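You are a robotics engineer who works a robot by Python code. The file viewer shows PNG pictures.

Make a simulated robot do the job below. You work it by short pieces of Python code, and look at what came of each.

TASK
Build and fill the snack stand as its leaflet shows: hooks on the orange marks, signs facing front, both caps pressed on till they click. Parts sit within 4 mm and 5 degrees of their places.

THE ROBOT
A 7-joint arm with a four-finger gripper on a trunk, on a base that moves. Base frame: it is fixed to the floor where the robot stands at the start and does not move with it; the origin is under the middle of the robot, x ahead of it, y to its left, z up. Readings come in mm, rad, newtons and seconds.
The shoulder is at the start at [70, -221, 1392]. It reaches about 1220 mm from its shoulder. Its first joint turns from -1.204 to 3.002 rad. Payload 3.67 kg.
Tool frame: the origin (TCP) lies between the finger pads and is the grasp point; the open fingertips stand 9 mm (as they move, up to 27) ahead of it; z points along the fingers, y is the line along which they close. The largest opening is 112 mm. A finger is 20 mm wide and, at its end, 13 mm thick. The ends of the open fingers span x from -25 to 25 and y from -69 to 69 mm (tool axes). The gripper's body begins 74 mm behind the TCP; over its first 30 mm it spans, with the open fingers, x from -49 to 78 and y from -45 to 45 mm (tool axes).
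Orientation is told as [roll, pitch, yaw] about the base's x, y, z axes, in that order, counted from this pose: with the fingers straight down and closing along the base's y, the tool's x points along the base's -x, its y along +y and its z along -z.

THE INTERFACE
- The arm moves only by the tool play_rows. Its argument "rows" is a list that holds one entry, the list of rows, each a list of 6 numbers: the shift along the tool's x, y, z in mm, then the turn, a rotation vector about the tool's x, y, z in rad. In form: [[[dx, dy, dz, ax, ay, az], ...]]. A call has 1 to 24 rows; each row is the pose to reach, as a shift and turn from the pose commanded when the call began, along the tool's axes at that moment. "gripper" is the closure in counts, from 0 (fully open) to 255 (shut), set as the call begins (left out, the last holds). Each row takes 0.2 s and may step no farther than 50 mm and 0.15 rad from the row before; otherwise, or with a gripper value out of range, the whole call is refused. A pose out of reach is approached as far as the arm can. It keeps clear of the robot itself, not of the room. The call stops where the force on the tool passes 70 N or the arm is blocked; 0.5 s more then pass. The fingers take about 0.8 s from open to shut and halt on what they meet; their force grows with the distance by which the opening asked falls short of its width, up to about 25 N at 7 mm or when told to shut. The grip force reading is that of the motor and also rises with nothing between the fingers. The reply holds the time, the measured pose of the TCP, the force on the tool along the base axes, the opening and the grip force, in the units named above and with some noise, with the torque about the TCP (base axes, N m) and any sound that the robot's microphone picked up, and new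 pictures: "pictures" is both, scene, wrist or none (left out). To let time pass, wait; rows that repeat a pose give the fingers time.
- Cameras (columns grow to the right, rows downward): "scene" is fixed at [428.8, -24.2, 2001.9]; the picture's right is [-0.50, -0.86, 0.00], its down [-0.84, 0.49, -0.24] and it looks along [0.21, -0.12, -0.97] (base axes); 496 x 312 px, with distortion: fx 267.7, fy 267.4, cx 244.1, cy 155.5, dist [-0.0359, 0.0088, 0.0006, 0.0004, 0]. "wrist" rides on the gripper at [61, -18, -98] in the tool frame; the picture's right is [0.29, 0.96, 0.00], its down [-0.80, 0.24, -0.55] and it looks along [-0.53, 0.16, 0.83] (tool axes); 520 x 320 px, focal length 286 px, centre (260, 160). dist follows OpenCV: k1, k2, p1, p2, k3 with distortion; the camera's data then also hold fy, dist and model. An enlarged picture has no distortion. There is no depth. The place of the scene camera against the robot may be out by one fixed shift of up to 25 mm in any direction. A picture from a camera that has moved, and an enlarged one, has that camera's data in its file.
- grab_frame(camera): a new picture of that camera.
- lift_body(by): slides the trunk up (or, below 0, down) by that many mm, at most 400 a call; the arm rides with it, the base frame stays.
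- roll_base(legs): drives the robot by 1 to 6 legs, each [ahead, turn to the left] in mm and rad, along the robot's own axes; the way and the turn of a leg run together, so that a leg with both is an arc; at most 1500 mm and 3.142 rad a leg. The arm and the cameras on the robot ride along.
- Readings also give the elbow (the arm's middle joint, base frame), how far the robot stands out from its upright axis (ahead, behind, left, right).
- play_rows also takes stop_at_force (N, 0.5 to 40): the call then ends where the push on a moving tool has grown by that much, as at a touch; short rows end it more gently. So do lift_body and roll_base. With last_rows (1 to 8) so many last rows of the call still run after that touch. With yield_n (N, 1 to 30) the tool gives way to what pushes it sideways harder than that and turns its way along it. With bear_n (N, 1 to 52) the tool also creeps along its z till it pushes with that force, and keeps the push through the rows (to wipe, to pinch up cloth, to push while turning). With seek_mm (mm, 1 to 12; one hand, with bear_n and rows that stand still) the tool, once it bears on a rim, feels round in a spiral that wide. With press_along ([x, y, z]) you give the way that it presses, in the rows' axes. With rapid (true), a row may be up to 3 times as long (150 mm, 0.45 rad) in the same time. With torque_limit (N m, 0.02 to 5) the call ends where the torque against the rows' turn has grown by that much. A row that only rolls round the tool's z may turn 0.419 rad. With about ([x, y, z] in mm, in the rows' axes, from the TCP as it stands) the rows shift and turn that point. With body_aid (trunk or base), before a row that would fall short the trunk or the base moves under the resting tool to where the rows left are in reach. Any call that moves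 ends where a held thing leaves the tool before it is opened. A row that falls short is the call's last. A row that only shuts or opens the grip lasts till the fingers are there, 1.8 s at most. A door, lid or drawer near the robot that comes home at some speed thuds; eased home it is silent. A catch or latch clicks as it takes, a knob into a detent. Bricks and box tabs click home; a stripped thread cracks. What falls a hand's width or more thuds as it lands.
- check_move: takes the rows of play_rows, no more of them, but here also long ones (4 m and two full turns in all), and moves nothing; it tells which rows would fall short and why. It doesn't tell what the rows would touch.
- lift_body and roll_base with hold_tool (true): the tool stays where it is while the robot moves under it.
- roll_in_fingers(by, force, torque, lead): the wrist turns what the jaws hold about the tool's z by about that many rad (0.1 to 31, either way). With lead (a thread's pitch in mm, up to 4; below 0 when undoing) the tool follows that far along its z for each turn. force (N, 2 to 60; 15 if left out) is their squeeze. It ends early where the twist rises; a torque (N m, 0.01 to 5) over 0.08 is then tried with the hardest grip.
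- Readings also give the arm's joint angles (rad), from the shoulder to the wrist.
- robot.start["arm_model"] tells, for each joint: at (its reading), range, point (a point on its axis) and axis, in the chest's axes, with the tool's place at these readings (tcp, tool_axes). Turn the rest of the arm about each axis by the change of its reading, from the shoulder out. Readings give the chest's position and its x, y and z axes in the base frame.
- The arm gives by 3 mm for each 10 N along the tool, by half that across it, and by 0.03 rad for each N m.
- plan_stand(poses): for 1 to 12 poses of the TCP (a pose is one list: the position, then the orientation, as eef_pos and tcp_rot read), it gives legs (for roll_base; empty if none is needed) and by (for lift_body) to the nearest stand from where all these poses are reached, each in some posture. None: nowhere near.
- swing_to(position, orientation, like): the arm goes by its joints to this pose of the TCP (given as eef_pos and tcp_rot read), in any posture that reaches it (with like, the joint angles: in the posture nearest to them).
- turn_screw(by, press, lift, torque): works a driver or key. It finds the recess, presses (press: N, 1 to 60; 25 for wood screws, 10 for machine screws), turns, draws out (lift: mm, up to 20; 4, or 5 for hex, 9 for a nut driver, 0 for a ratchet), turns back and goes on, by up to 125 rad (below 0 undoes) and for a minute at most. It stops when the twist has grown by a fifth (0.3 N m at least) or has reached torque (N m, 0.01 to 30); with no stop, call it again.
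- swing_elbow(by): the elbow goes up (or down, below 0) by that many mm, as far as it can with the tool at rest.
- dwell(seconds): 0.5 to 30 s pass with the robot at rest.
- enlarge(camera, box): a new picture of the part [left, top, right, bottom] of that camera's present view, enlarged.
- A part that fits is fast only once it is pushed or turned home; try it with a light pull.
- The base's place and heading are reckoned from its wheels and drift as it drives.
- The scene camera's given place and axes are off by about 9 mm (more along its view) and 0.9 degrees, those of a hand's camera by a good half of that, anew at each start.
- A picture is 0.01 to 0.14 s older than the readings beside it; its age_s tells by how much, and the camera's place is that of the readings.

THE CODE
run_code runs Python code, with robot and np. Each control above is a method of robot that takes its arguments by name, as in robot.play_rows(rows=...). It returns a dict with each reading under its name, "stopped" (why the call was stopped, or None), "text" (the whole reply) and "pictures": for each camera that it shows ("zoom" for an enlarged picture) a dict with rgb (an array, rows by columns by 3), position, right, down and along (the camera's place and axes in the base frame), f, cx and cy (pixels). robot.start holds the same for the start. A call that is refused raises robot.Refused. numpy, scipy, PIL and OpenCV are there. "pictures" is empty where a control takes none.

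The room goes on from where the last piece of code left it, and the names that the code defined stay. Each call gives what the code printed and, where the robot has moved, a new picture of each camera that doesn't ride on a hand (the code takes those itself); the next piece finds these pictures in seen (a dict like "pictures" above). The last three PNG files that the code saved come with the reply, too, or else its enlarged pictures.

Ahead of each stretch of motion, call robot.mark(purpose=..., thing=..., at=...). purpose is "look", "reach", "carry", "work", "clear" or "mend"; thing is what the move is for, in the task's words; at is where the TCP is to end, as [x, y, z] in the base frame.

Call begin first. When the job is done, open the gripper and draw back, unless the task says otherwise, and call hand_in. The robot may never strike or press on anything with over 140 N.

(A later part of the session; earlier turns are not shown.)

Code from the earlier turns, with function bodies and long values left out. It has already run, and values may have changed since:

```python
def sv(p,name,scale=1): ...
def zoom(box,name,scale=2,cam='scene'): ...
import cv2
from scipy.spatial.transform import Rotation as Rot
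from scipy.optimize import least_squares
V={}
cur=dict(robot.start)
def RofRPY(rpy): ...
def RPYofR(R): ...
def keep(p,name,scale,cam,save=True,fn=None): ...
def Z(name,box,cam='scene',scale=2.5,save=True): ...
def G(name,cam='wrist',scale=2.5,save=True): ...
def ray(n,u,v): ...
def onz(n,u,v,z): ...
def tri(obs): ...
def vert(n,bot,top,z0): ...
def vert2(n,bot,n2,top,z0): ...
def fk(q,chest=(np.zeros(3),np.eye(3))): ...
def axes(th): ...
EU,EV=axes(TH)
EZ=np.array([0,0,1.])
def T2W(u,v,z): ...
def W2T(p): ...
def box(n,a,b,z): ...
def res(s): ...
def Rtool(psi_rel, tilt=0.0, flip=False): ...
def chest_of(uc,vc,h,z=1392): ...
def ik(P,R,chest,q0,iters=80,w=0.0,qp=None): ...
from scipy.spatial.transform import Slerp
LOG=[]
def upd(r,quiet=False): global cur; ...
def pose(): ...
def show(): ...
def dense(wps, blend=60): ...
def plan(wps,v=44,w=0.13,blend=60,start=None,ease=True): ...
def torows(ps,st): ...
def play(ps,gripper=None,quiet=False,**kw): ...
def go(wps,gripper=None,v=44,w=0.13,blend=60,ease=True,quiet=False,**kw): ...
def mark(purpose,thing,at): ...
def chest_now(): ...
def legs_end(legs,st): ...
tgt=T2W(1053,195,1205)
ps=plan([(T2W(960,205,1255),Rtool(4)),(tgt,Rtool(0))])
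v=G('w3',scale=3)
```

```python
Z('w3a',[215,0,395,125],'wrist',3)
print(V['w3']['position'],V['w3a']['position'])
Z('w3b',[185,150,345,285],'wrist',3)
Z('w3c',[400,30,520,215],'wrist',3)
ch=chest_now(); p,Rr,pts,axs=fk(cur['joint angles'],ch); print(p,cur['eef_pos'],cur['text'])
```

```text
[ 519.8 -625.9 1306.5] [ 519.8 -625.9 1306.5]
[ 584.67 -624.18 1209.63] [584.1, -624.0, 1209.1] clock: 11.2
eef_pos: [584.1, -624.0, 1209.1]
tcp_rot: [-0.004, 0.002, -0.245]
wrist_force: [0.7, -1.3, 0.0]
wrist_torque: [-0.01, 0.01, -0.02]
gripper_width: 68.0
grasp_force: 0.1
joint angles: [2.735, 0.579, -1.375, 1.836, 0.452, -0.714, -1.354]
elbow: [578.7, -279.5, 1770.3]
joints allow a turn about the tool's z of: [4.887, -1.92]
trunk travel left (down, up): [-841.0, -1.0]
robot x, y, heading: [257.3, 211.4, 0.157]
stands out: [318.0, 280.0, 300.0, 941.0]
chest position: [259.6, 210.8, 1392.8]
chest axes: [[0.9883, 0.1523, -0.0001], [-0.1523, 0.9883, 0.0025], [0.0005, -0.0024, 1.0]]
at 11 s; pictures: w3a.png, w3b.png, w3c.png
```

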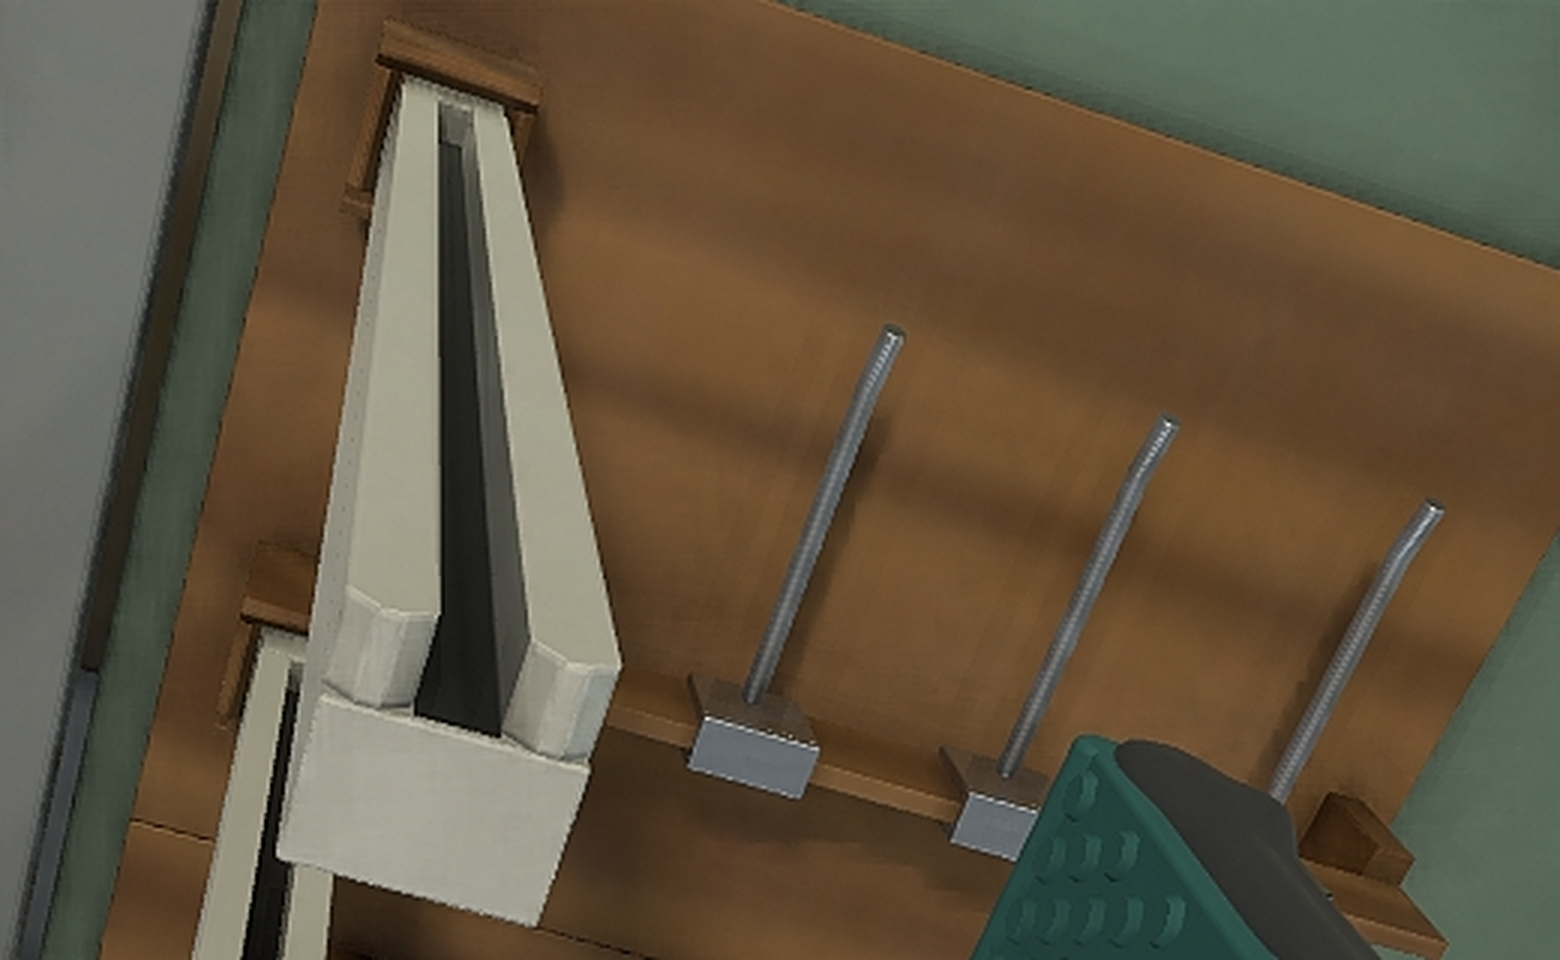

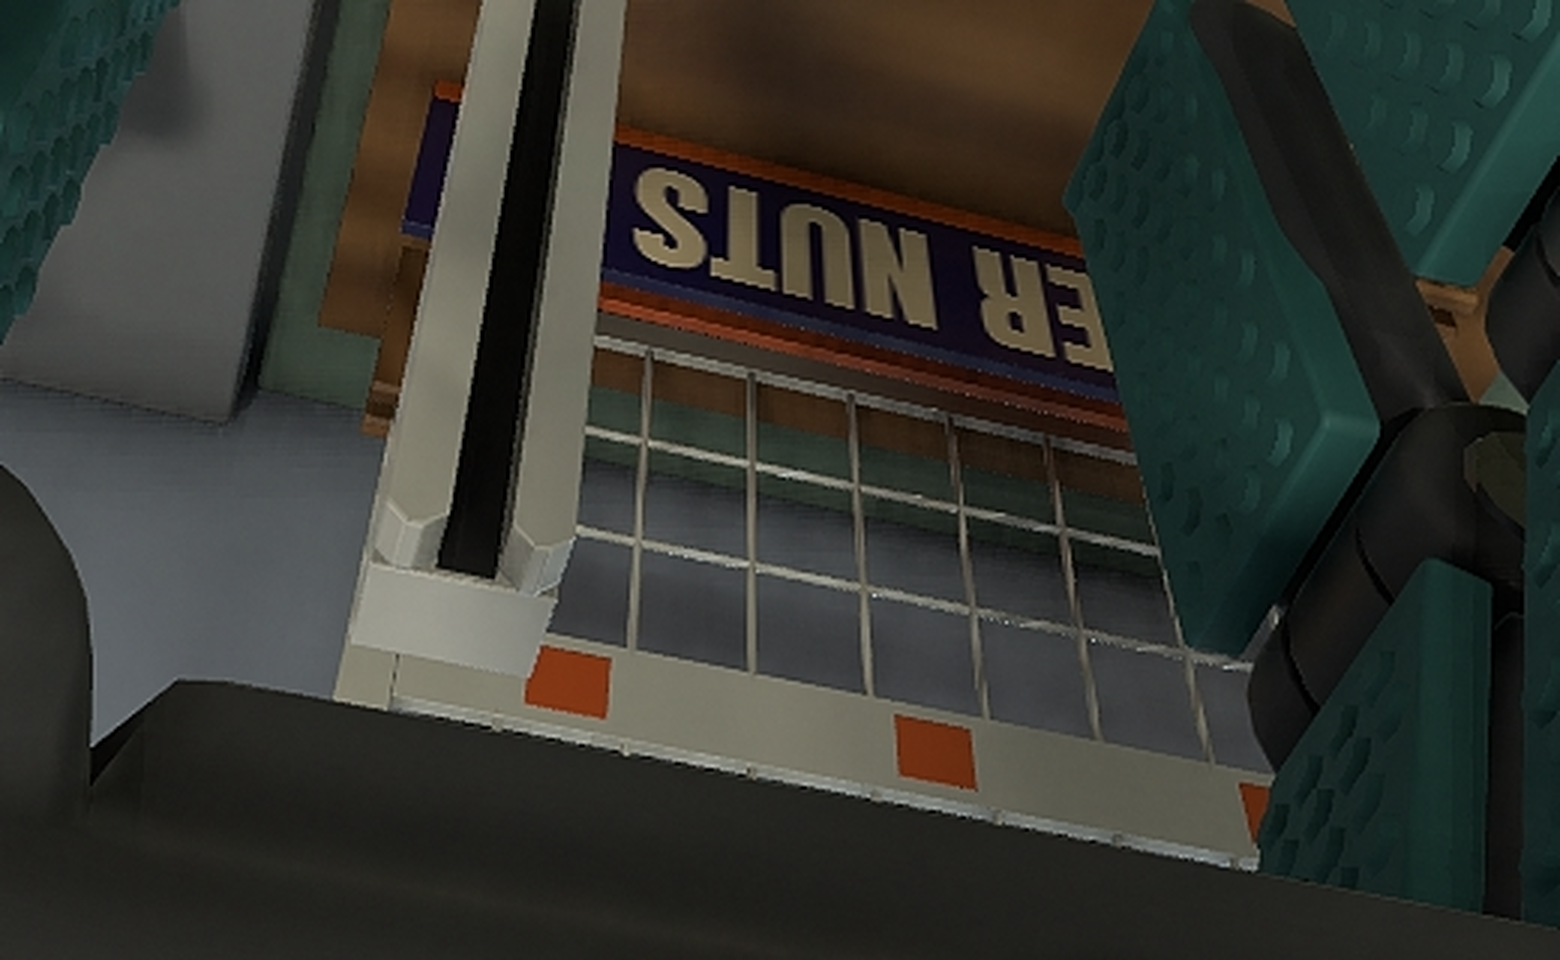

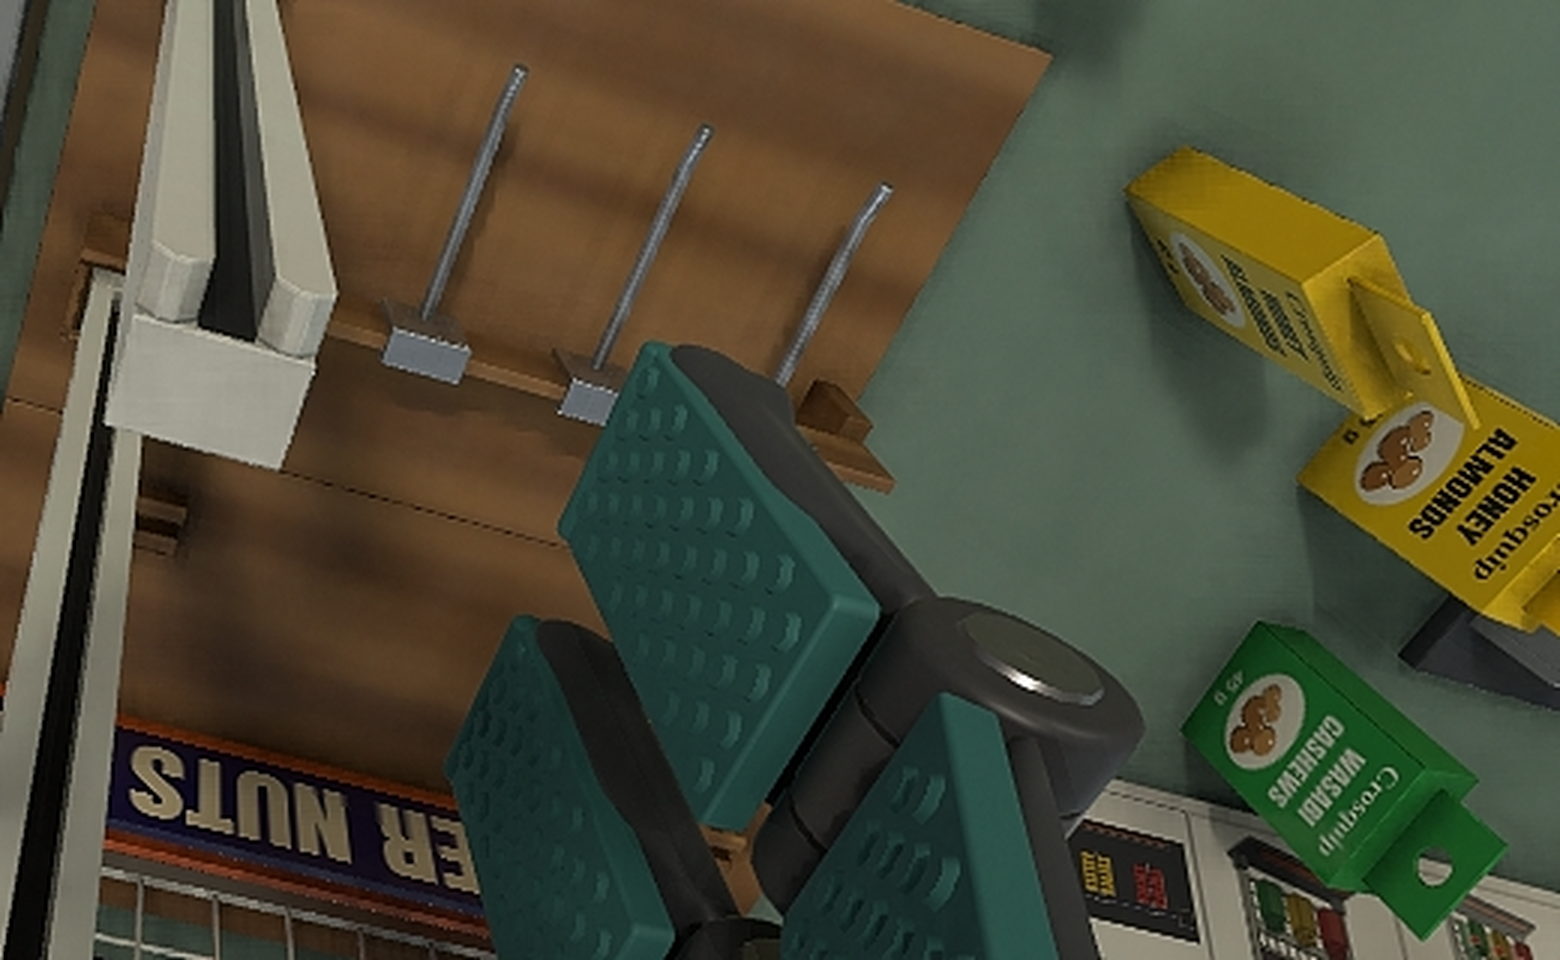

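```python
for n in V:
    V[n].setdefault('pid', None)
def pid(n): return tuple(np.round(V[n]['position'],1)) if V[n]['cam']=='wrist' else 'scene'
OBS={
'A':[('w0a',585,96),('s_hk',1083,590),('w1a',527,54)],
'B':[('w1a',1408,557),('s_b3',836,499),('w3c',1051,55)],
'h3tip':[('w0a',881,494),('s_hk',754,521),('w1a',843,487),('w3a',894,333)],
'h2tip':[('w0a',1046,573),('s_hk',593,570),('w1a',1027,584),('w3a',1169,424)],
'h1tip':[('s_hk',430,616),('w1a',1200,677),('w3a',1434,508)],
'h3FL':[('w0a',780,721),('s_hk',656,306),('w1a',741,749),('w3a',819,746)],
'h3FR':[('w0a',708,692),('s_hk',724,288),('w1a',662,712),('w3a',706,717)],
'h3BL':[('w0a',762,745),('s_hk',646,280),('w1a',723,780),('w3a',800,798)],
'h3BR':[('w0a',692,715),('s_hk',714,262),('w1a',645,742),('w3a',688,767)],
'h1FL':[('w0a',1086,846),('s_hk',331,401),('w1a',1089,914),('w1b',1229,213)],
'h1FR':[('w0a',1021,823),('s_hk',399,382),('w1a',1016,882),('w1b',1143,174)],
'p1BR':[('w1b',223,550),('w3a',277,856),('s_pt',793,582)],
'p1BL':[('w1b',378,609),('w3a',539,926),('s_pt',699,610)],
'p1FL':[('w1b',423,541),('w3a',588,768),('s_pt',724,666)],
'p1FR':[('w1b',264,481),('w3a',323,695),('s_pt',819,640)],
'p2BR':[('w3b',350,642),('s_pt',573,97)],'p2BL':[('w3b',531,676),('s_pt',480,122)],'p2FL':[('w3b',556,600),('s_pt',503,177)],'p2FR':[('w3b',371,563),('s_pt',597,152)],
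'P':[('w1b',1365,418),('w2sign',1340,189),('s_b3',488,81)],
'leafBR':[('w1b',1393,545),('w2leaf',455,4),('s_sign',90,739)],
'hdrTL':[('w1b',1046,800),('w2sign',820,630),('s_sign',239,340)],
'hdrTR':[('w1b',44,400),('s_sign',1160,106),('w3b',403,222)],
'baseBR':[('w2sock',258,650),('s_base',1020,44)],'baseFR':[('w2base',805,66),('s_base',1134,457)],'baseFL':[('w2base',1480,888),('s_base',215,714)],
'sockRbFR':[('w2sock',651,297),('s_base',1042,167)],
'g2bFR':[('w2box',574,511),('s_b3',222,269),('w3c',1259,622)],
'g2tFR':[('w2leaf',1436,154),('s_b3',208,178),('w3c',1441,804)],
'g2tFL':[('w2box',710,691),('s_b3',151,196),('w3c',1479,779)],
'y2tFR':[('w2box',972,109),('s_b3',352,440)],'y2bFR':[('w2box',848,56),('s_b3',357,512)],'y2tFL':[('w2box',1038,193),('s_b3',297,449)],'y2bBR':[('w2box',661,245),('w3c',1299,480)],
'Btop':[('w1b',870,709),('w2sign',566,426),('s_sign',424,308)],'Bbot':[('w1b',870,598),('w2sign',626,366),('s_sign',415,377)],
'm3TL':[('w3b',606,718),('s_grid',853,215)],'m3BL':[('w3b',611,658),('s_grid',844,251)],'m2BR':[('w3b',894,715),('s_grid',628,308)],'m2TL':[('w3b',977,790),('s_grid',575,289)],
}
STAND0={'w0','w0a','w1','w1a','w1b','w1c','s_gr','s_gr1'}
SCREWS=[('s_gr',[(543,314),(646,449),(455,382),(552,512)]),('s_gr1',[(695,220),(826,379),(561,315),(682,464)]),('s_gr2',[(420,271),(524,378),None,(515,476)])]
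PADS=[('w0',(25,1),(798,244)),('w0',(5,1),(752,315)),('w0',(-5,1),(730,350)),('w0',(-25,1),(697,408)),('w0',(25,-1),(262,88)),('w0',(5,-1),(261,187)),('w0',(-5,-1),(256,231)),('w0',(-25,-1),(255,308))]
LEVEL=[['A','B','P'],['leafBR','g2bFR','y2bFR','y2bBR'],['baseBR','baseFR','baseFL','sockRbFR'],['p1BR','p1BL','p1FL','p1FR','p2BR','p2BL','p2FL','p2FR'],['hdrTL','hdrTR'],['g2tFR','g2tFL','y2tFR','y2tFL']]
def camR(p): 
    M=np.array([p['right'],p['down'],p['along']],float).T; U,_,Vt=np.linalg.svd(M); return U@Vt
def normxy(n,u,v):
    p=V[n]; s=p['scale']; x=((u+0.5)/s-p['cx'])/p['f']; y=((v+0.5)/s-p['cy'])/p.get('fy',p['f'])
    if 'dist' in p: x,y=cv2.undistortPoints(np.array([[[x,y]]],float),np.eye(3),np.array(p['dist'],float))[0,0]
    return np.array([x,y])
def camtool():
    seen_={}
    for n,v in V.items():
        if v['cam']=='wrist': seen_[pid(n)]=(v['R'].T@(v['position']-v['tcp']),v['R'].T@camR(v))
    return np.mean([a for a,b in seen_.values()],0),Rot.from_matrix([b for a,b in seen_.values()]).mean().as_matrix()
CAL={'w':np.zeros(6),'s':np.array([-25.,0,0,0,0,0]),'d':np.zeros(3),'pp':{}}
def rv(x): return cv2.Rodrigues(np.asarray(x,float))[0]
def drift(P,R,d):
    Rz=rv([0,0,d[2]]); c=np.array([600,-300,0]); return Rz@(P-c)+c+[d[0],d[1],0],Rz@R
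def campose(n,cal=None):
    cal=cal or CAL; p=V[n]
    if 'cR' not in p: p['cR']=camR(p)
    R=p['cR']; P=np.array(p['position'],float)
    if p['cam']=='scene': return np.array([428.8,-24.2,2001.9])+cal['s'][:3],R@rv(cal['s'][3:])
    P=P+R@cal['w'][:3]; R=R@rv(cal['w'][3:])
    e=cal['pp'].get(pid(n))
    if e is not None: P=P+e[:3]; R=rv(e[3:])@R
    if n in STAND0: P,R=drift(P,R,cal['d'])
    return P,R
def ray(n,u,v):
    P,R=campose(n); d=R@np.r_[normxy(n,u,v),1]; return P,d/np.linalg.norm(d)
def proj(n,X):
    P,R=campose(n); p=V[n]; c=(np.atleast_2d(X)-P)@R; xy=c[:,:2]/c[:,2:]
    if 'dist' in p: r2=(xy**2).sum(1,keepdims=True); xy=xy*(1+p['dist'][0]*r2+p['dist'][1]*r2**2)
    return ((xy*[p['f'],p.get('fy',p['f'])]+[p['cx'],p['cy']])*p['scale']-0.5).squeeze()
PTS={}
def BA(verbose=True,sp=0.5,sr=0.001):
    global CAL,PTS,CT
    names=list(OBS); views=sorted({o[0] for k in names for o in OBS[k]}); pids=sorted({pid(n) for n in views if V[n]['cam']=='wrist'})
    X0=np.array([tri(OBS[k])[0] for k in names]); ct,cR=camtool()
    ob=[(i,o[0],normxy(*o),np.hypot(2.5/V[o[0]]['scale']/V[o[0]]['f'],0.0003)) for i,k in enumerate(names) for o in OBS[k]]
    oi=np.array([o[0] for o in ob]); ov=np.array([views.index(o[1]) for o in ob]); oxy=np.array([o[2] for o in ob]); osg=np.array([o[3] for o in ob])
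    x0=np.r_[CAL['w'],CAL['s'],CAL['d'],[20,33,-120,19,33,-80],[0.5,0.5,56,8.5],np.zeros(6*len(pids)),X0.ravel()]
    def unpack(x):
        cal={'w':x[:6],'s':x[6:12],'d':x[12:15],'pp':{p:x[25+6*i:31+6*i] for i,p in enumerate(pids)}}
        return cal,x[15:21],x[21:25],x[25+6*len(pids):].reshape(-1,3)
    def f(x):
        cal,sc,pd,X=unpack(x); cp=[campose(n,cal) for n in views]; CP=np.array([c[0] for c in cp]); CR=np.array([c[1] for c in cp])
        c=np.einsum('ni,nij->nj',X[oi]-CP[ov],CR[ov]); out=[((c[:,:2]/c[:,2:]-oxy)/osg[:,None]).ravel()]
        for n,px in SCREWS:
            Pc,Rc=campose(n,cal); P,R=V[n]['tcp'],V[n]['R']
            if n in STAND0: P,R=drift(P,R,cal['d'])
            for s,uv in zip([(-sc[0],sc[1],sc[2]),(sc[0],sc[1],sc[2]),(-sc[3],sc[4],sc[5]),(sc[3],sc[4],sc[5])],px):
                if uv is None: continue
                c=(P+R@s-Pc)@Rc; out.append((c[:2]/c[2]-normxy(n,*uv))/0.0015)
        Pt=ct+cR@cal['w'][:3]; Rt=cR@rv(cal['w'][3:])
        for n,(xx,sy),uv in PADS:
            X_=np.array([np.sign(xx)*(25-pd[0] if abs(xx)==25 else 5+pd[1]),sy*pd[2],pd[3]]); c=(X_-Pt)@Rt; out.append((c[:2]/c[2]-normxy(n,*uv))/0.004)
        out.append((pd-[0.5,0.5,56,8.5])/[1,1,0.7,0.8])
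        for g in LEVEL:
            z=X[[names.index(k) for k in g],2]; out.append((z-z.mean())/0.4)
        out+= [cal['w']/[4,4,4,.008,.008,.008],cal['s']/[20,20,25,.015,.015,.015],cal['d']/[15,15,.02],(sc-[20,33,-120,19,33,-80])/20]
        for p in pids: out.append(cal['pp'][p]/[sp,sp,sp,sr,sr,sr])
        return np.concatenate(out)
    sc=np.ones(len(x0)); sc[[3,4,5,9,10,11,14]]=0.002
    for i in range(len(pids)): sc[28+6*i:31+6*i]=0.002
    s=least_squares(f,x0,loss='soft_l1',f_scale=1.5,x_scale=sc,max_nfev=25)
    CAL,scw,pd,X=unpack(s.x); PTS=dict(zip(names,X)); CT=(ct+cR@CAL['w'][:3],cR@rv(CAL['w'][3:]))
    sd=np.sqrt(np.diag(np.linalg.inv(s.jac.T@s.jac)))
    if verbose:
        print('rms',np.sqrt(np.mean(s.fun**2)),'w',CAL['w'][:3],CAL['w'][3:]*1000,'sd',sd[:3],sd[3:6]*1000); print('s',CAL['s'][:3],CAL['s'][3:]*1000,'d',CAL['d'][:2],CAL['d'][2]*1000,'scr',scw,'pad',pd,'CT',CT[0])
        print('pp',[np.r_[e[:3],e[3:]*1000].round(1).tolist() for e in CAL['pp'].values()])
        e=np.linalg.norm(s.fun[:2*len(ob)].reshape(-1,2),axis=1); print('bad',[(names[ob[i][0]],ob[i][1],round(e[i],1)) for i in np.where(e>2.5)[0]])
    return s
s=BA()
for k,X in PTS.items(): print(k,W2T(X).round(1))
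```

```text
rms 0.8195604923532892 w [ 0.63  5.33 -3.28] [ 0.39 -2.84  8.09] sd [0.43 0.56 1.38] [2.02 2.56 1.92]
s [-15.35 -21.38 -17.66] [-6.13 -0.47  7.13] d [ 0.73 -0.61] 1.9317549006334391 scr [  18.94   39.65 -129.14   18.67   43.67  -92.52] pad [ 0.1   0.23 56.2   8.62] CT [  60.24  -17.24 -103.45]
pp [[0.1, 0.2, 0.1, 0.6, -0.6, -0.0], [0.0, -0.0, -0.1, -0.1, 0.0, 0.0], [0.1, 0.0, -0.1, 0.0, 0.1, 0.2], [-0.1, -0.1, 0.1, -0.3, 0.2, -0.3]]
bad [('g2tFR', 'w3c', np.float64(13.1))]
A [1072.6  149.4  805.6]
B [775.5 148.4 805.8]
h3tip [949.  194.1 855.3]
h2tip [889.2 194.1 855.3]
h1tip [829.8 193.7 856. ]
h3FL [936.3 271.6 874.2]
h3FR [961.3 272.2 873.8]
h3BL [936.  282.8 875.1]
h3BR [961.  283.  874.4]
h1FL [817.1 271.  874. ]
h1FR [842.5 272.2 873.4]
p1BR [1053.7  198.5 1165.3]
p1BL [1034.   198.4 1165.4]
p1FL [1034.4  185.8 1165.2]
p1FR [1053.7  186.  1165.3]
p2BR [1053.2  307.7 1165.2]
p2BL [1033.5  307.6 1165.2]
p2FL [1033.7  295.3 1165.2]
p2FR [1053.3  295.3 1165.2]
P [695.7 356.3 805.7]
leafBR [655.2 394.2 805.4]
hdrTL [734.1 484.7 876. ]
hdrTR [1053.9  481.3  876.2]
baseBR [507.2 307.  817.4]
baseFR [506.2 129.7 817.4]
baseFL [142.3 131.6 817.4]
sockRbFR [503.2 252.6 817.4]
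g2bFR [570.  310.2 805.2]
g2tFR [570.8 309.9 904.7]
g2tFL [550.  308.6 904.2]
y2tFR [594.5 198.2 904.4]
y2bFR [593.4 197.9 805.3]
y2tFL [573.5 199.8 904.5]
y2bBR [597.6 252.7 805.3]
Btop [797.4 482.7 869.1]
Bbot [797.8 482.3 825.7]
m3TL [973.5 553.7 965.9]
m3BL [973.6 552.8 947.3]
m2BR [894.1 552.9 947.3]
m2TL [872.2 552.7 966.8]
at 11 s; pictures: none, as the robot has not moved
```

```python
OBS['g2tFR']=OBS['g2tFR'][:2]; s=BA()
c=(PTS['p1BR']+PTS['p1BL'])/2-EV*10; print(W2T(c))
tgt=c.copy(); tgt[2]=1145
mark('reach','first post',tgt)
go([(tgt+[0,0,40],Rtool(0.2)),(tgt,Rtool(0.2))],gripper=150,v=25,blend=15)
G('w4',scale=2.5)
```

```text
rms 0.3436541347359287 w [ 0.51  5.12 -2.17] [-0.31 -2.03  7.59] sd [0.42 0.55 1.38] [2.   2.51 1.91]
s [-16.16 -19.27 -17.61] [-5.15 -0.09  6.06] d [ 0.8  -0.81] 1.8235832164727734 scr [  18.95   41.43 -129.8    18.78   41.41  -88.32] pad [ 0.29  0.19 55.71  8.67] CT [  59.79  -17.23 -102.41]
pp [[0.0, 0.1, 0.1, 0.5, -0.5, -0.0], [-0.0, -0.0, -0.2, -0.2, 0.3, 0.0], [0.1, 0.1, 0.0, 0.0, 0.1, 0.1], [-0.0, -0.1, 0.0, -0.3, 0.1, -0.2]]
bad []
[1043.66  189.03 1164.18]
t 12.8 T [1048.7  191.5 1144.1] rot [0.005, -0.006, -0.245] F [-0.2, -0.4, 0.4] Tq [0.0, 0.0, -0.01] w 45.8 gf 0.1 | q [2.728, 0.665, -1.339, 1.85, 0.482, -0.613, -1.388] elb [ 747.  108. 1742.] chz 1392.8 stop None ["joints allow a turn about the tool's z of: [4.887, -1.92]"]
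at 13 s; pictures: scene, w4.png
```

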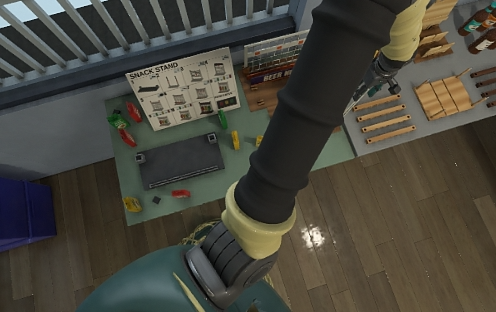

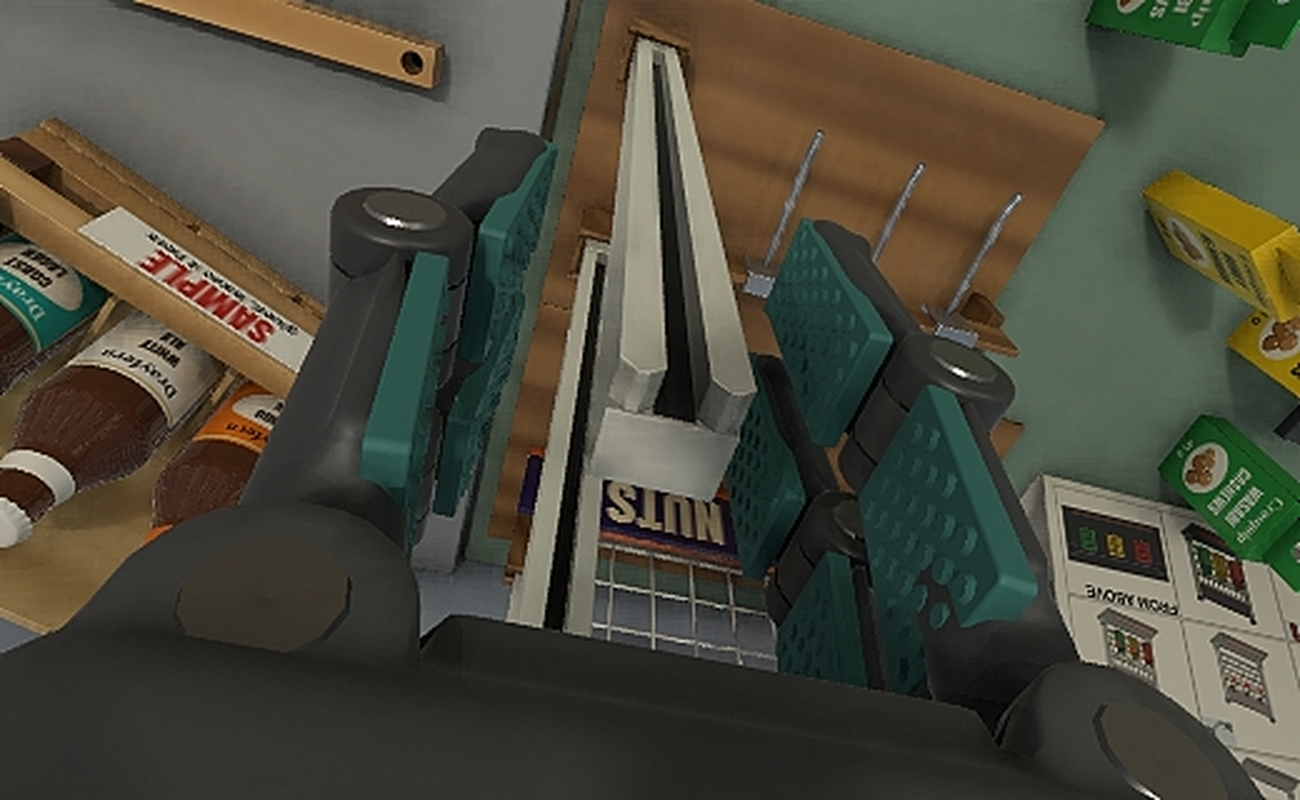

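```python
def perr(P,R):
    p,r=pose(); d=p-P; return np.r_[d@EU,d@EV,d[2]].round(1),(np.array([EU,EV,EZ])@Rot.from_matrix(r@R.T).as_rotvec()*1000).round(1)
v=V['w4']; print(v['R'].T@(v['position']-v['tcp']))
print(perr(tgt,Rtool(0.2)))
go([(tgt,Rtool(0.2))],v=5,w=0.02)
print(perr(tgt,Rtool(0.2)))
r=robot.grab_frame(camera='wrist'); print(r['text'],r['pictures']['wrist']['position'])
upd(robot.dwell(seconds=0.5)); print(perr(tgt,Rtool(0.2)))
r=robot.grab_frame(camera='wrist'); print(r['text'],r['pictures']['wrist']['position'])
G('w5',scale=2.5)
```

```text
[ 62.6  -18.92 -96.47]
(array([ 5. ,  2.5, -0.9]), array([ 6. ,  5. , -0.6]))
t 14.7 T [1046.7  188.1 1143.3] rot [0.001, 0.007, -0.246] F [0.5, 0.5, 0.3] Tq [0.0, 0.02, 0.02] w 45.8 gf 0.1 | q [2.716, 0.665, -1.333, 1.85, 0.476, -0.613, -1.379] elb [ 745.  113. 1740.] chz 1393.2 stop None ["joints allow a turn about the tool's z of: [4.887, -1.92]"]
(array([ 3.1, -0.9, -1.7]), array([-7. ,  1. , -1.7]))
taken [ 515.4 -626.  1241.7]
t 15.2 T [1043.8  188.5 1143.6] rot [-0.001, 0.005, -0.245] F [-0.6, -0.1, 0.3] Tq [0.01, 0.02, 0.01] w 45.8 gf 0.1 | q [2.716, 0.663, -1.333, 1.854, 0.476, -0.611, -1.379] elb [ 741.  115. 1742.] chz 1393.5 stop None ['mean force: [-0.14, 0.01, 0.46]']
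(array([ 0.1, -0.5, -1.4]), array([-5. , -1. , -0.7]))
taken [ 514.8 -626.2 1241.4]
at 15 s; pictures: scene, w5.png
```

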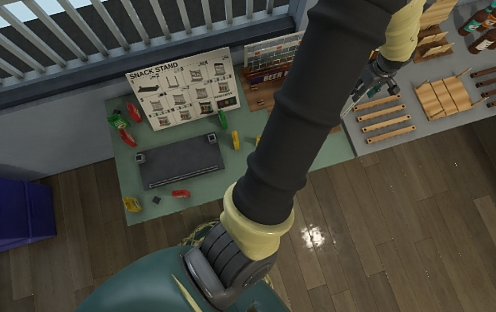

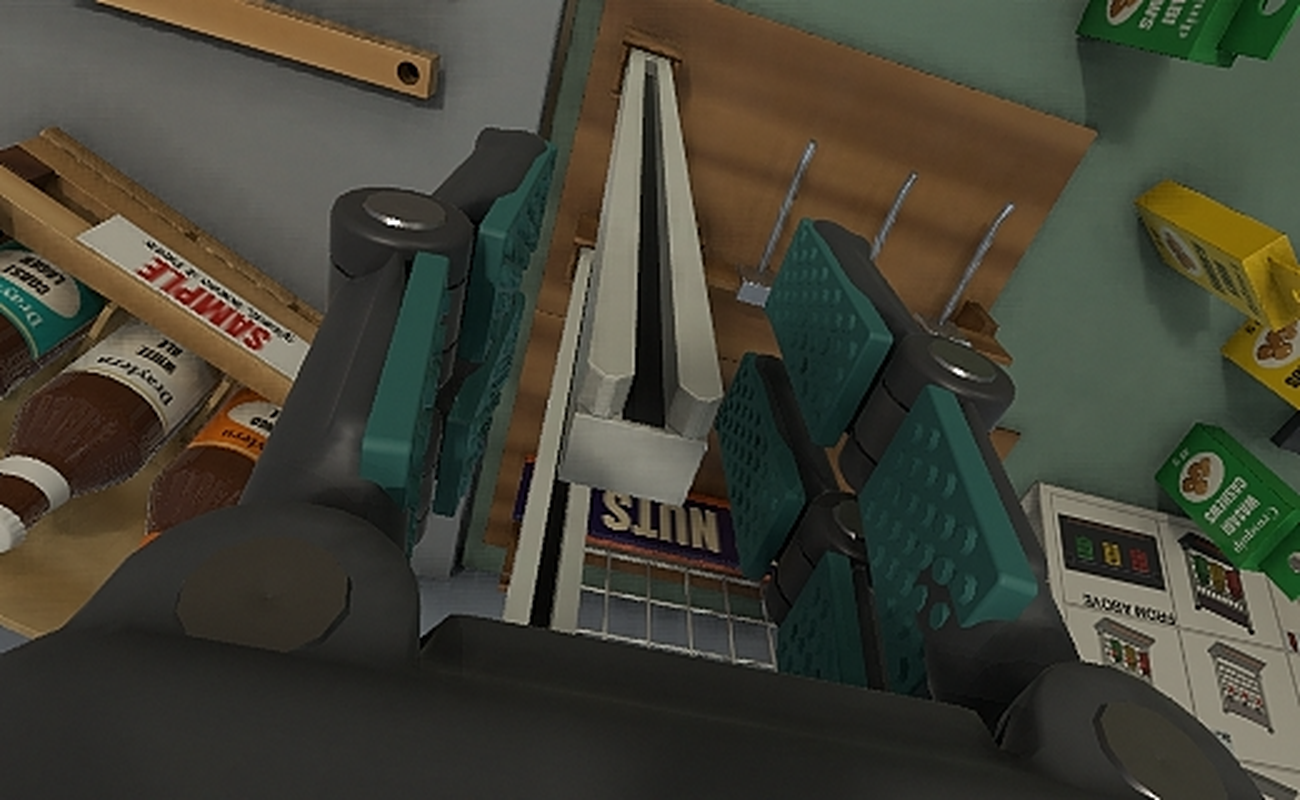

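```python
CTREP=camtool()
print(CTREP[0])
def pose_of(v):
    R=camR(v)@CTREP[1].T; return np.array(v['position'],float)-R@CTREP[0],R
def camtool(): return CTREP
ACT=None
def sense():
    global ACT
    ACT=pose_of(robot.grab_frame(camera='wrist')['pictures']['wrist']); return ACT
def pose(): return ACT
_upd=upd
def upd(r,quiet=False):
    global cur
    cur=r; LOG.append({k:v for k,v in r.items() if k!='pictures'})
    if not quiet: sense(); show()
    return r
def keep(p,name,scale,cam,save=True,fn=None):
    v=dict(p); v['scale']=scale; v['cam']=cam; v['tcp'],v['R']=pose_of(p) if cam=='wrist' else ACT; V[name]=v
    if save: sv(p,(fn or name)+'.png',scale)
    return v
for n in ('w3','w4','w5'):
    ACT=pose_of(V[n]); print(n,perr(tgt,Rtool(0.2)))
sense()
Z('w5a',[200,120,330,215],'wrist',3); Z('w5b',[225,5,305,55],'wrist',2)
for k in ('p1BR','p1BL','p1FL','p1FR'): print(k,proj('w5a',PTS[k]))
```

```text
[ 62.62 -18.95 -97.5 ]
w3 (array([ 0.2,  4.2, 63.8]), array([-2.8, -3.4,  0.2]))
w4 (array([ 5. ,  2.4, -2. ]), array([ 5.1,  5.5, -1. ]))
w5 (array([ 1.5, -0.8, -1.5]), array([-5.5, -0.8, -0.4]))
p1BR [424.49 767.64]
p1BL [930.33 877.31]
p1FL [1033.46  621.14]
p1FR [507.   501.69]
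at 15 s; pictures: w5a.png, w5b.png
```

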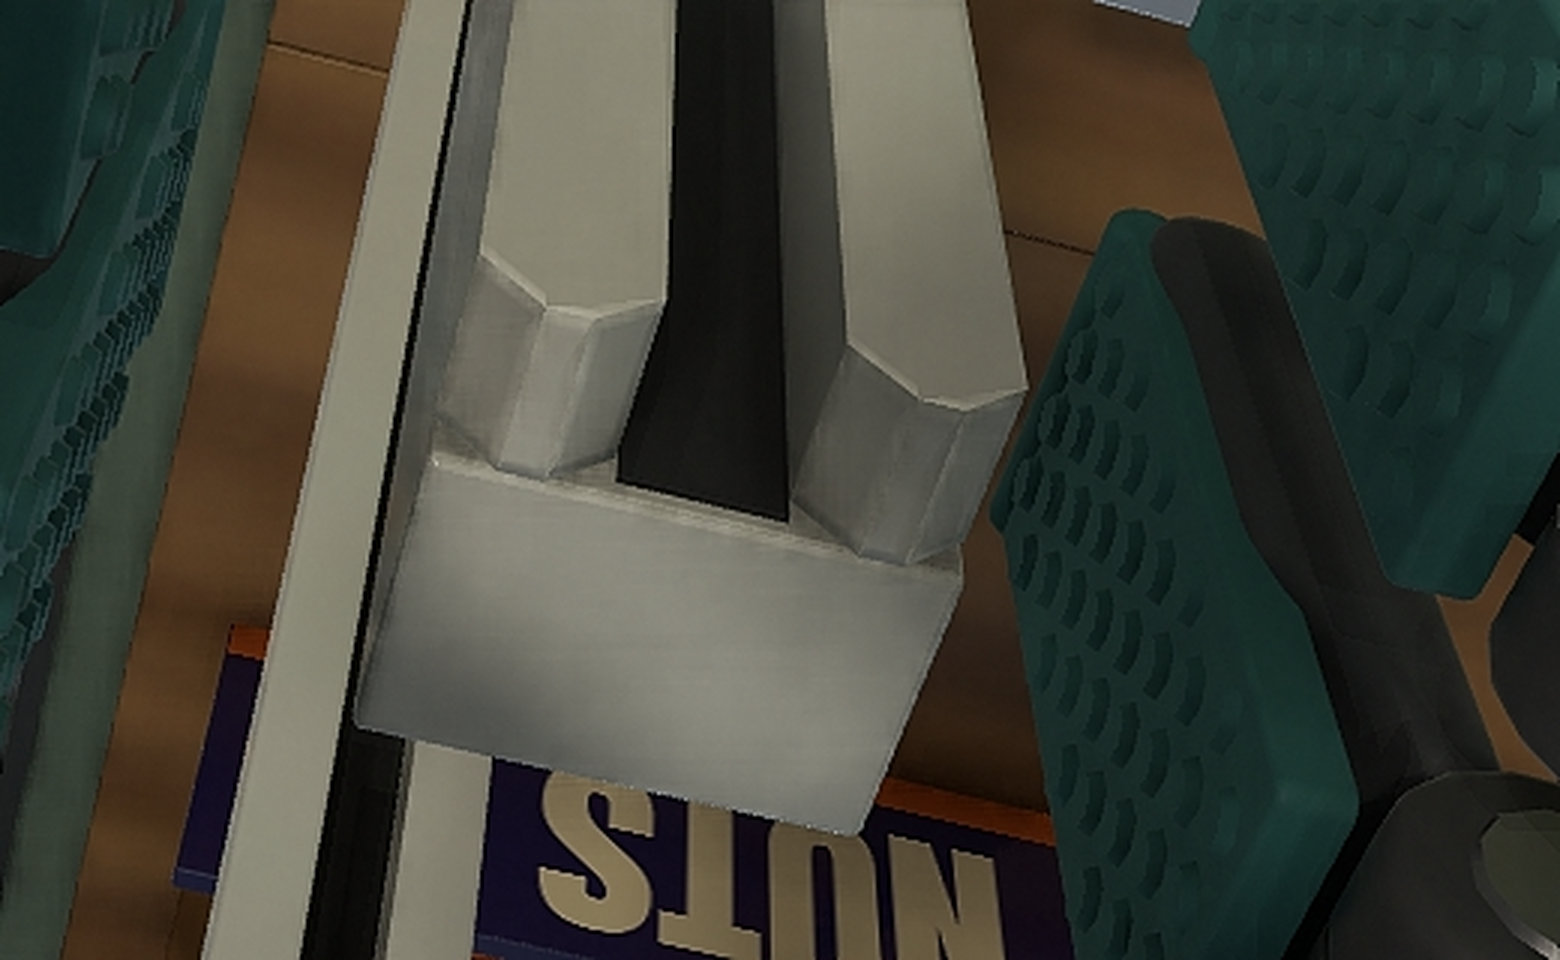

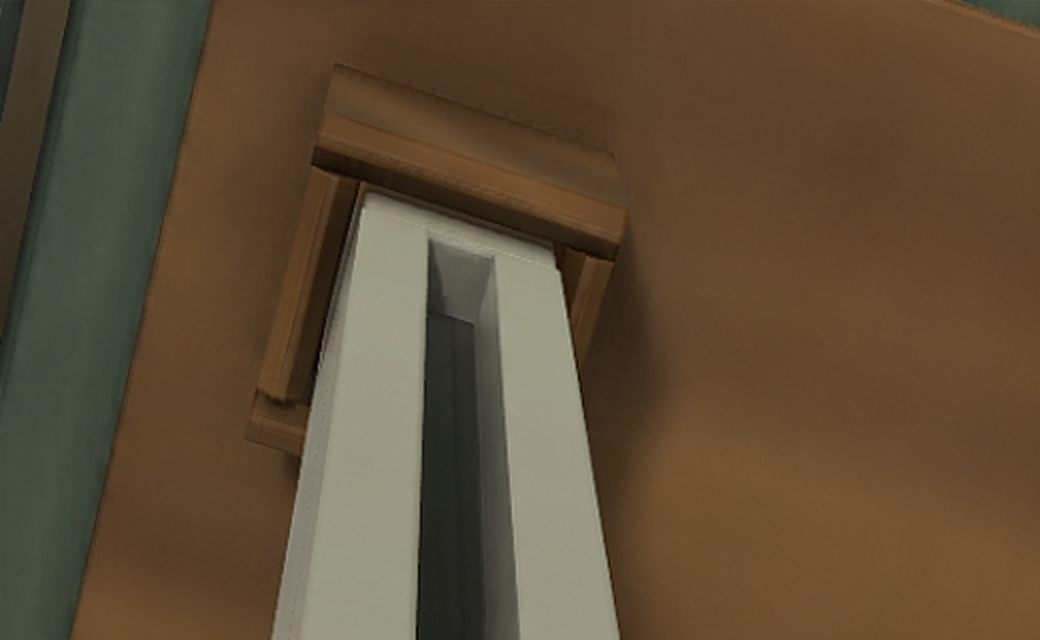

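```python
def add(n,**k):
    for a,uv in k.items():
        OBS.setdefault(a,[]); OBS[a]=[o for o in OBS[a] if o[0]!=n]+[(n,*uv)]
add('w5a',p1BR=(355,722),p1BL=(858,837),p1FL=(962,572),p1FR=(432,465))
add('w4',p1BR=(588,473),p1BL=(712,501),p1FL=(738,437),p1FR=(609,408),B=(1104,122),h3tip=(820,133),h2tip=(921,166),h1tip=(1018,197),leafBR=(1044,476))
add('w5',B=(1096,133),h3tip=(812,144),h2tip=(912,177),h1tip=(1009,208),leafBR=(1037,484))
s=BA(sp=0.8)
print(list(CAL['pp']))
for k in ('p1BR','p1BL','p1FL','p1FR','A','B','baseBR'): print(k,W2T(PTS[k]))
```

```text
rms 0.40043063134583035 w [ 0.88  5.58 -2.76] [ 0.86 -2.28  6.11] sd [0.44 0.56 1.4 ] [2.07 2.65 1.92]
s [-17.33 -16.36 -15.38] [-4.45  1.62  4.76] d [ 0.05 -2.77] 1.044529779420306 scr [  19.01   42.79 -130.64   18.85   42.67  -88.98] pad [ 0.21  0.21 55.9   8.7 ] CT [  59.89  -17.22 -102.89]
pp [[-0.1, 0.3, -0.0, 0.7, -0.8, -0.0], [-0.2, -0.1, -0.7, -0.3, 0.4, 0.0], [0.4, 0.9, 0.6, 0.0, 0.5, 0.3], [-0.0, 0.5, 0.5, -0.1, 0.4, 0.2], [-0.4, -1.6, -0.3, -0.0, -0.4, -0.3], [0.2, -0.3, -0.0, -0.2, 0.0, -0.2]]
bad []
[(np.float64(362.2), np.float64(-622.9), np.float64(1361.2)), (np.float64(381.7), np.float64(-643.7), np.float64(1161.8)), (np.float64(514.8), np.float64(-626.2), np.float64(1241.4)), (np.float64(515.9), np.float64(-630.6), np.float64(1240.1)), (np.float64(519.8), np.float64(-625.9), np.float64(1306.5)), (np.float64(711.4), np.float64(-346.0), np.float64(1361.0))]
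p1BR [1054.96  199.29 1163.52]
p1BL [1035.21  199.19 1163.67]
p1FL [1035.47  186.42 1163.38]
p1FR [1054.95  186.83 1163.76]
A [1074.43  149.87  802.29]
B [775.58 148.51 802.4 ]
baseBR [505.45 307.44 813.05]
at 15 s; pictures: none, as the robot has not moved
```

```python
def grip(g,quiet=False,n=1): return upd(robot.play_rows(rows=[[[0,0,0,0,0,0]]*n],gripper=int(g)),quiet)
mark('reach','first post',ACT[0])
grip(255)
G('w6',scale=2,save=False)
P,R=pose()
sockL=T2W(159,269.5,858); sockR=T2W(487,268,858)
tgt=sockL.copy(); tgt[2]=1143.5+(858-803)+45
up=P+[0,0,70]
mark('carry','first post',tgt)
go([(up,R)],v=20,stop_at_force=15) if False else None
ps=plan([(P+[0,0,160],R,70),(T2W(620,225,1305),Rtool(35),200),(T2W(200,265,1290),Rtool(85),60),(tgt,Rtool(90))])
print(len(ps),[W2T(p[0]).round().tolist() for p in ps[:8]])
print(robot.check_move(rows=[torows(ps[1::2]+ps[-1:],pose())])['text'])
Z('w6a',[200,0,330,215],'wrist',3)
```

```text
t 16.1 T [1045.7  189.4 1144.1] rot [0.006, 0.009, -0.245] F [0.2, 0.2, 3.7] Tq [0.1, 0.02, 0.06] w 19.8 gf 24.5 | q [2.712, 0.675, -1.333, 1.834, 0.475, -0.625, -1.377] elb [ 749.  116. 1738.] chz 1392.4 stop None ['mean force: [0.06, -0.05, 1.8]', "joints allow a turn about the tool's z of: [4.887, -1.92]"]
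26 [[1044.0, 189.0, 1165.0], [1044.0, 189.0, 1208.0], [1043.0, 189.0, 1251.0], [1025.0, 190.0, 1288.0], [986.0, 194.0, 1304.0], [943.0, 197.0, 1304.0], [901.0, 201.0, 1304.0], [858.0, 205.0, 1304.0]]
every row is in reach
at 16 s; pictures: scene, w6a.png
```

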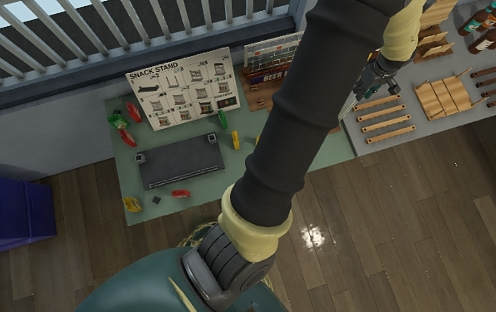

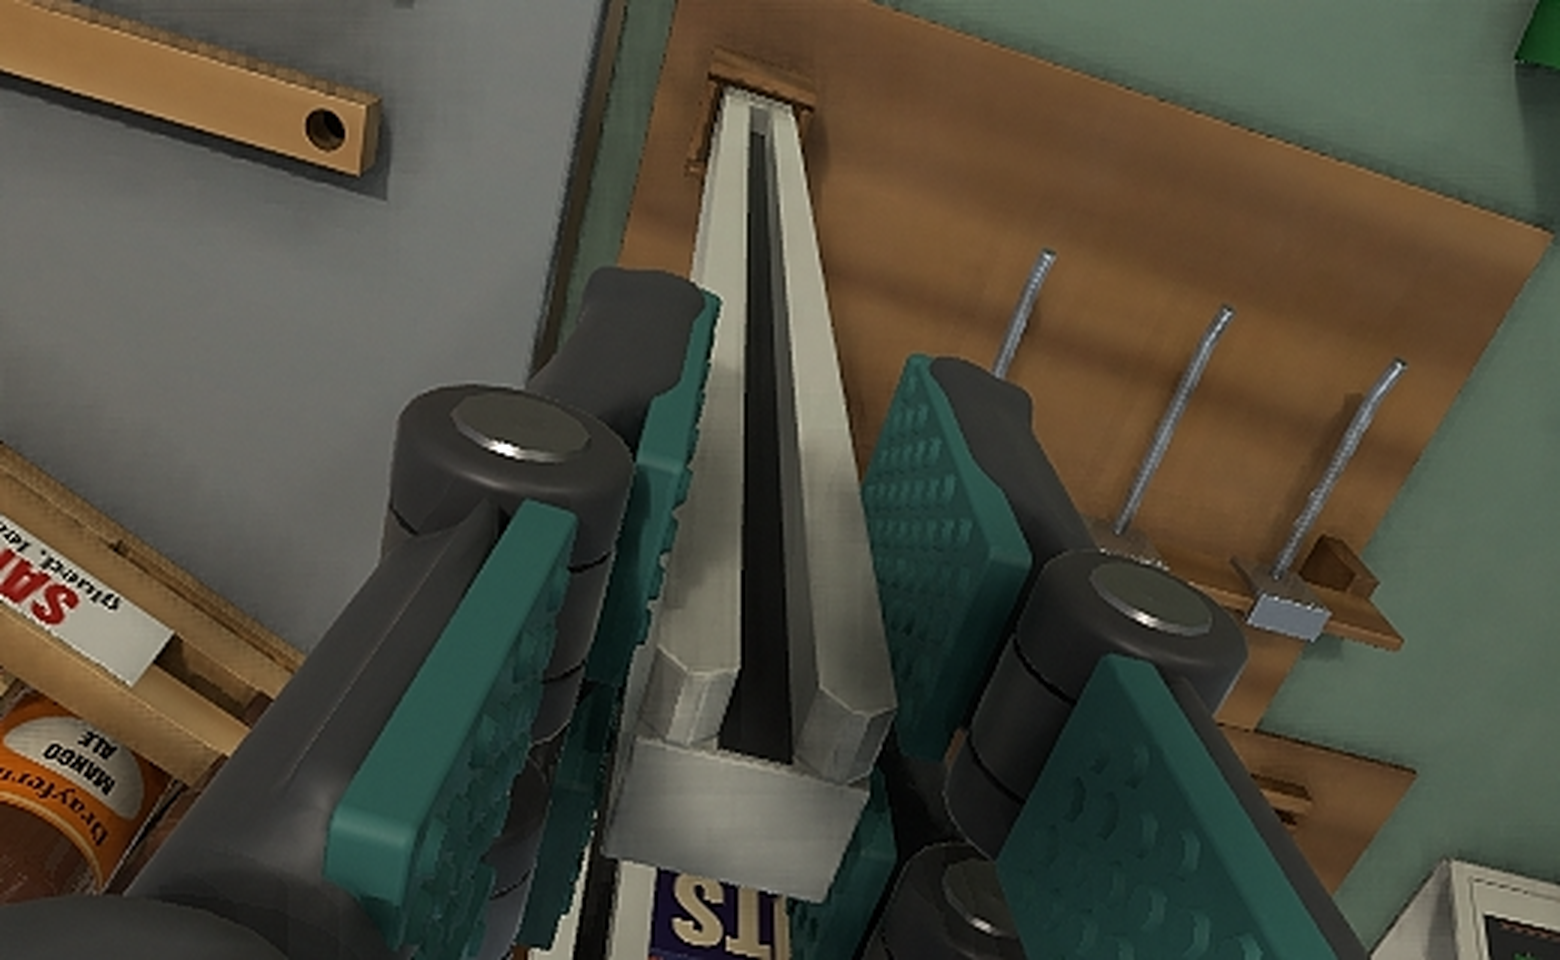

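```python
def plan(wps,v=44,w=0.13,blend=60,start=None,ease=True,slow0=None,slow1=None):
    # slow0/slow1=(distance, mm per row): a slow stretch at the start / the end
    st=start or pose()
    P,R=dense([st]+list(wps),blend)
    dl=np.linalg.norm(np.diff(P,axis=0),axis=1); L=np.cumsum(dl); vv=np.full(len(dl),float(v))
    if slow0: vv=np.minimum(vv,slow0[1]+0.5*np.maximum(0,L-slow0[0]))
    if slow1: vv=np.minimum(vv,slow1[1]+0.5*np.maximum(0,L[-1]-L-slow1[0]))
    ds=np.maximum(dl/vv,(R[:-1].inv()*R[1:]).magnitude()/w)+1e-9
    S=np.r_[0,np.cumsum(ds)]; tot=S[-1]; N=1
    while True:
        wt=np.array([min(1,0.4*(i+1),0.27*(N-i)) for i in range(N)]) if ease else np.ones(N)
        if wt.sum()>=tot: break
        N+=1
    ss=np.clip(np.cumsum(wt)/wt.sum()*tot,0,tot); sl=Slerp(S,R)
    return [(np.array([np.interp(s,S,P[:,k]) for k in range(3)]),sl(s).as_matrix()) for s in ss]
def go(wps,gripper=None,v=44,w=0.13,blend=60,ease=True,quiet=False,slow0=None,slow1=None,**kw):
    return play(plan(wps,v,w,blend,ease=ease,slow0=slow0,slow1=slow1),gripper,quiet,**kw)
P,R=pose()
ps=plan([(P+[0,0,160],R,70),(T2W(620,225,1305),Rtool(35),200),(T2W(200,265,1290),Rtool(85),60),(tgt,Rtool(90))],v=48,slow0=(45,22))
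print(len(ps))
play(ps)
print(perr(tgt,Rtool(90)))
G('w7',scale=2); Z('w7a',[220,0,310,55],'wrist',3)
```

```text
26
t 23.0 T [ 160.5  271.4 1238.3] rot [-0.002, 0.0, 1.315] F [-0.2, 0.0, -2.2] Tq [0.0, 0.0, -0.04] w 19.8 gf 24.5 | q [2.712, -0.204, 0.143, 2.107, 0.222, -0.586, -1.131] elb [ 287.    6. 1839.] chz 1392.6 stop None ["joints allow a turn about the tool's z of: [0.175, -2.967]"]
(array([-0.1,  0.7, -5.8]), array([ 2.3,  2.2, -7.4]))
at 23 s; pictures: scene, w7.png, w7a.png
```

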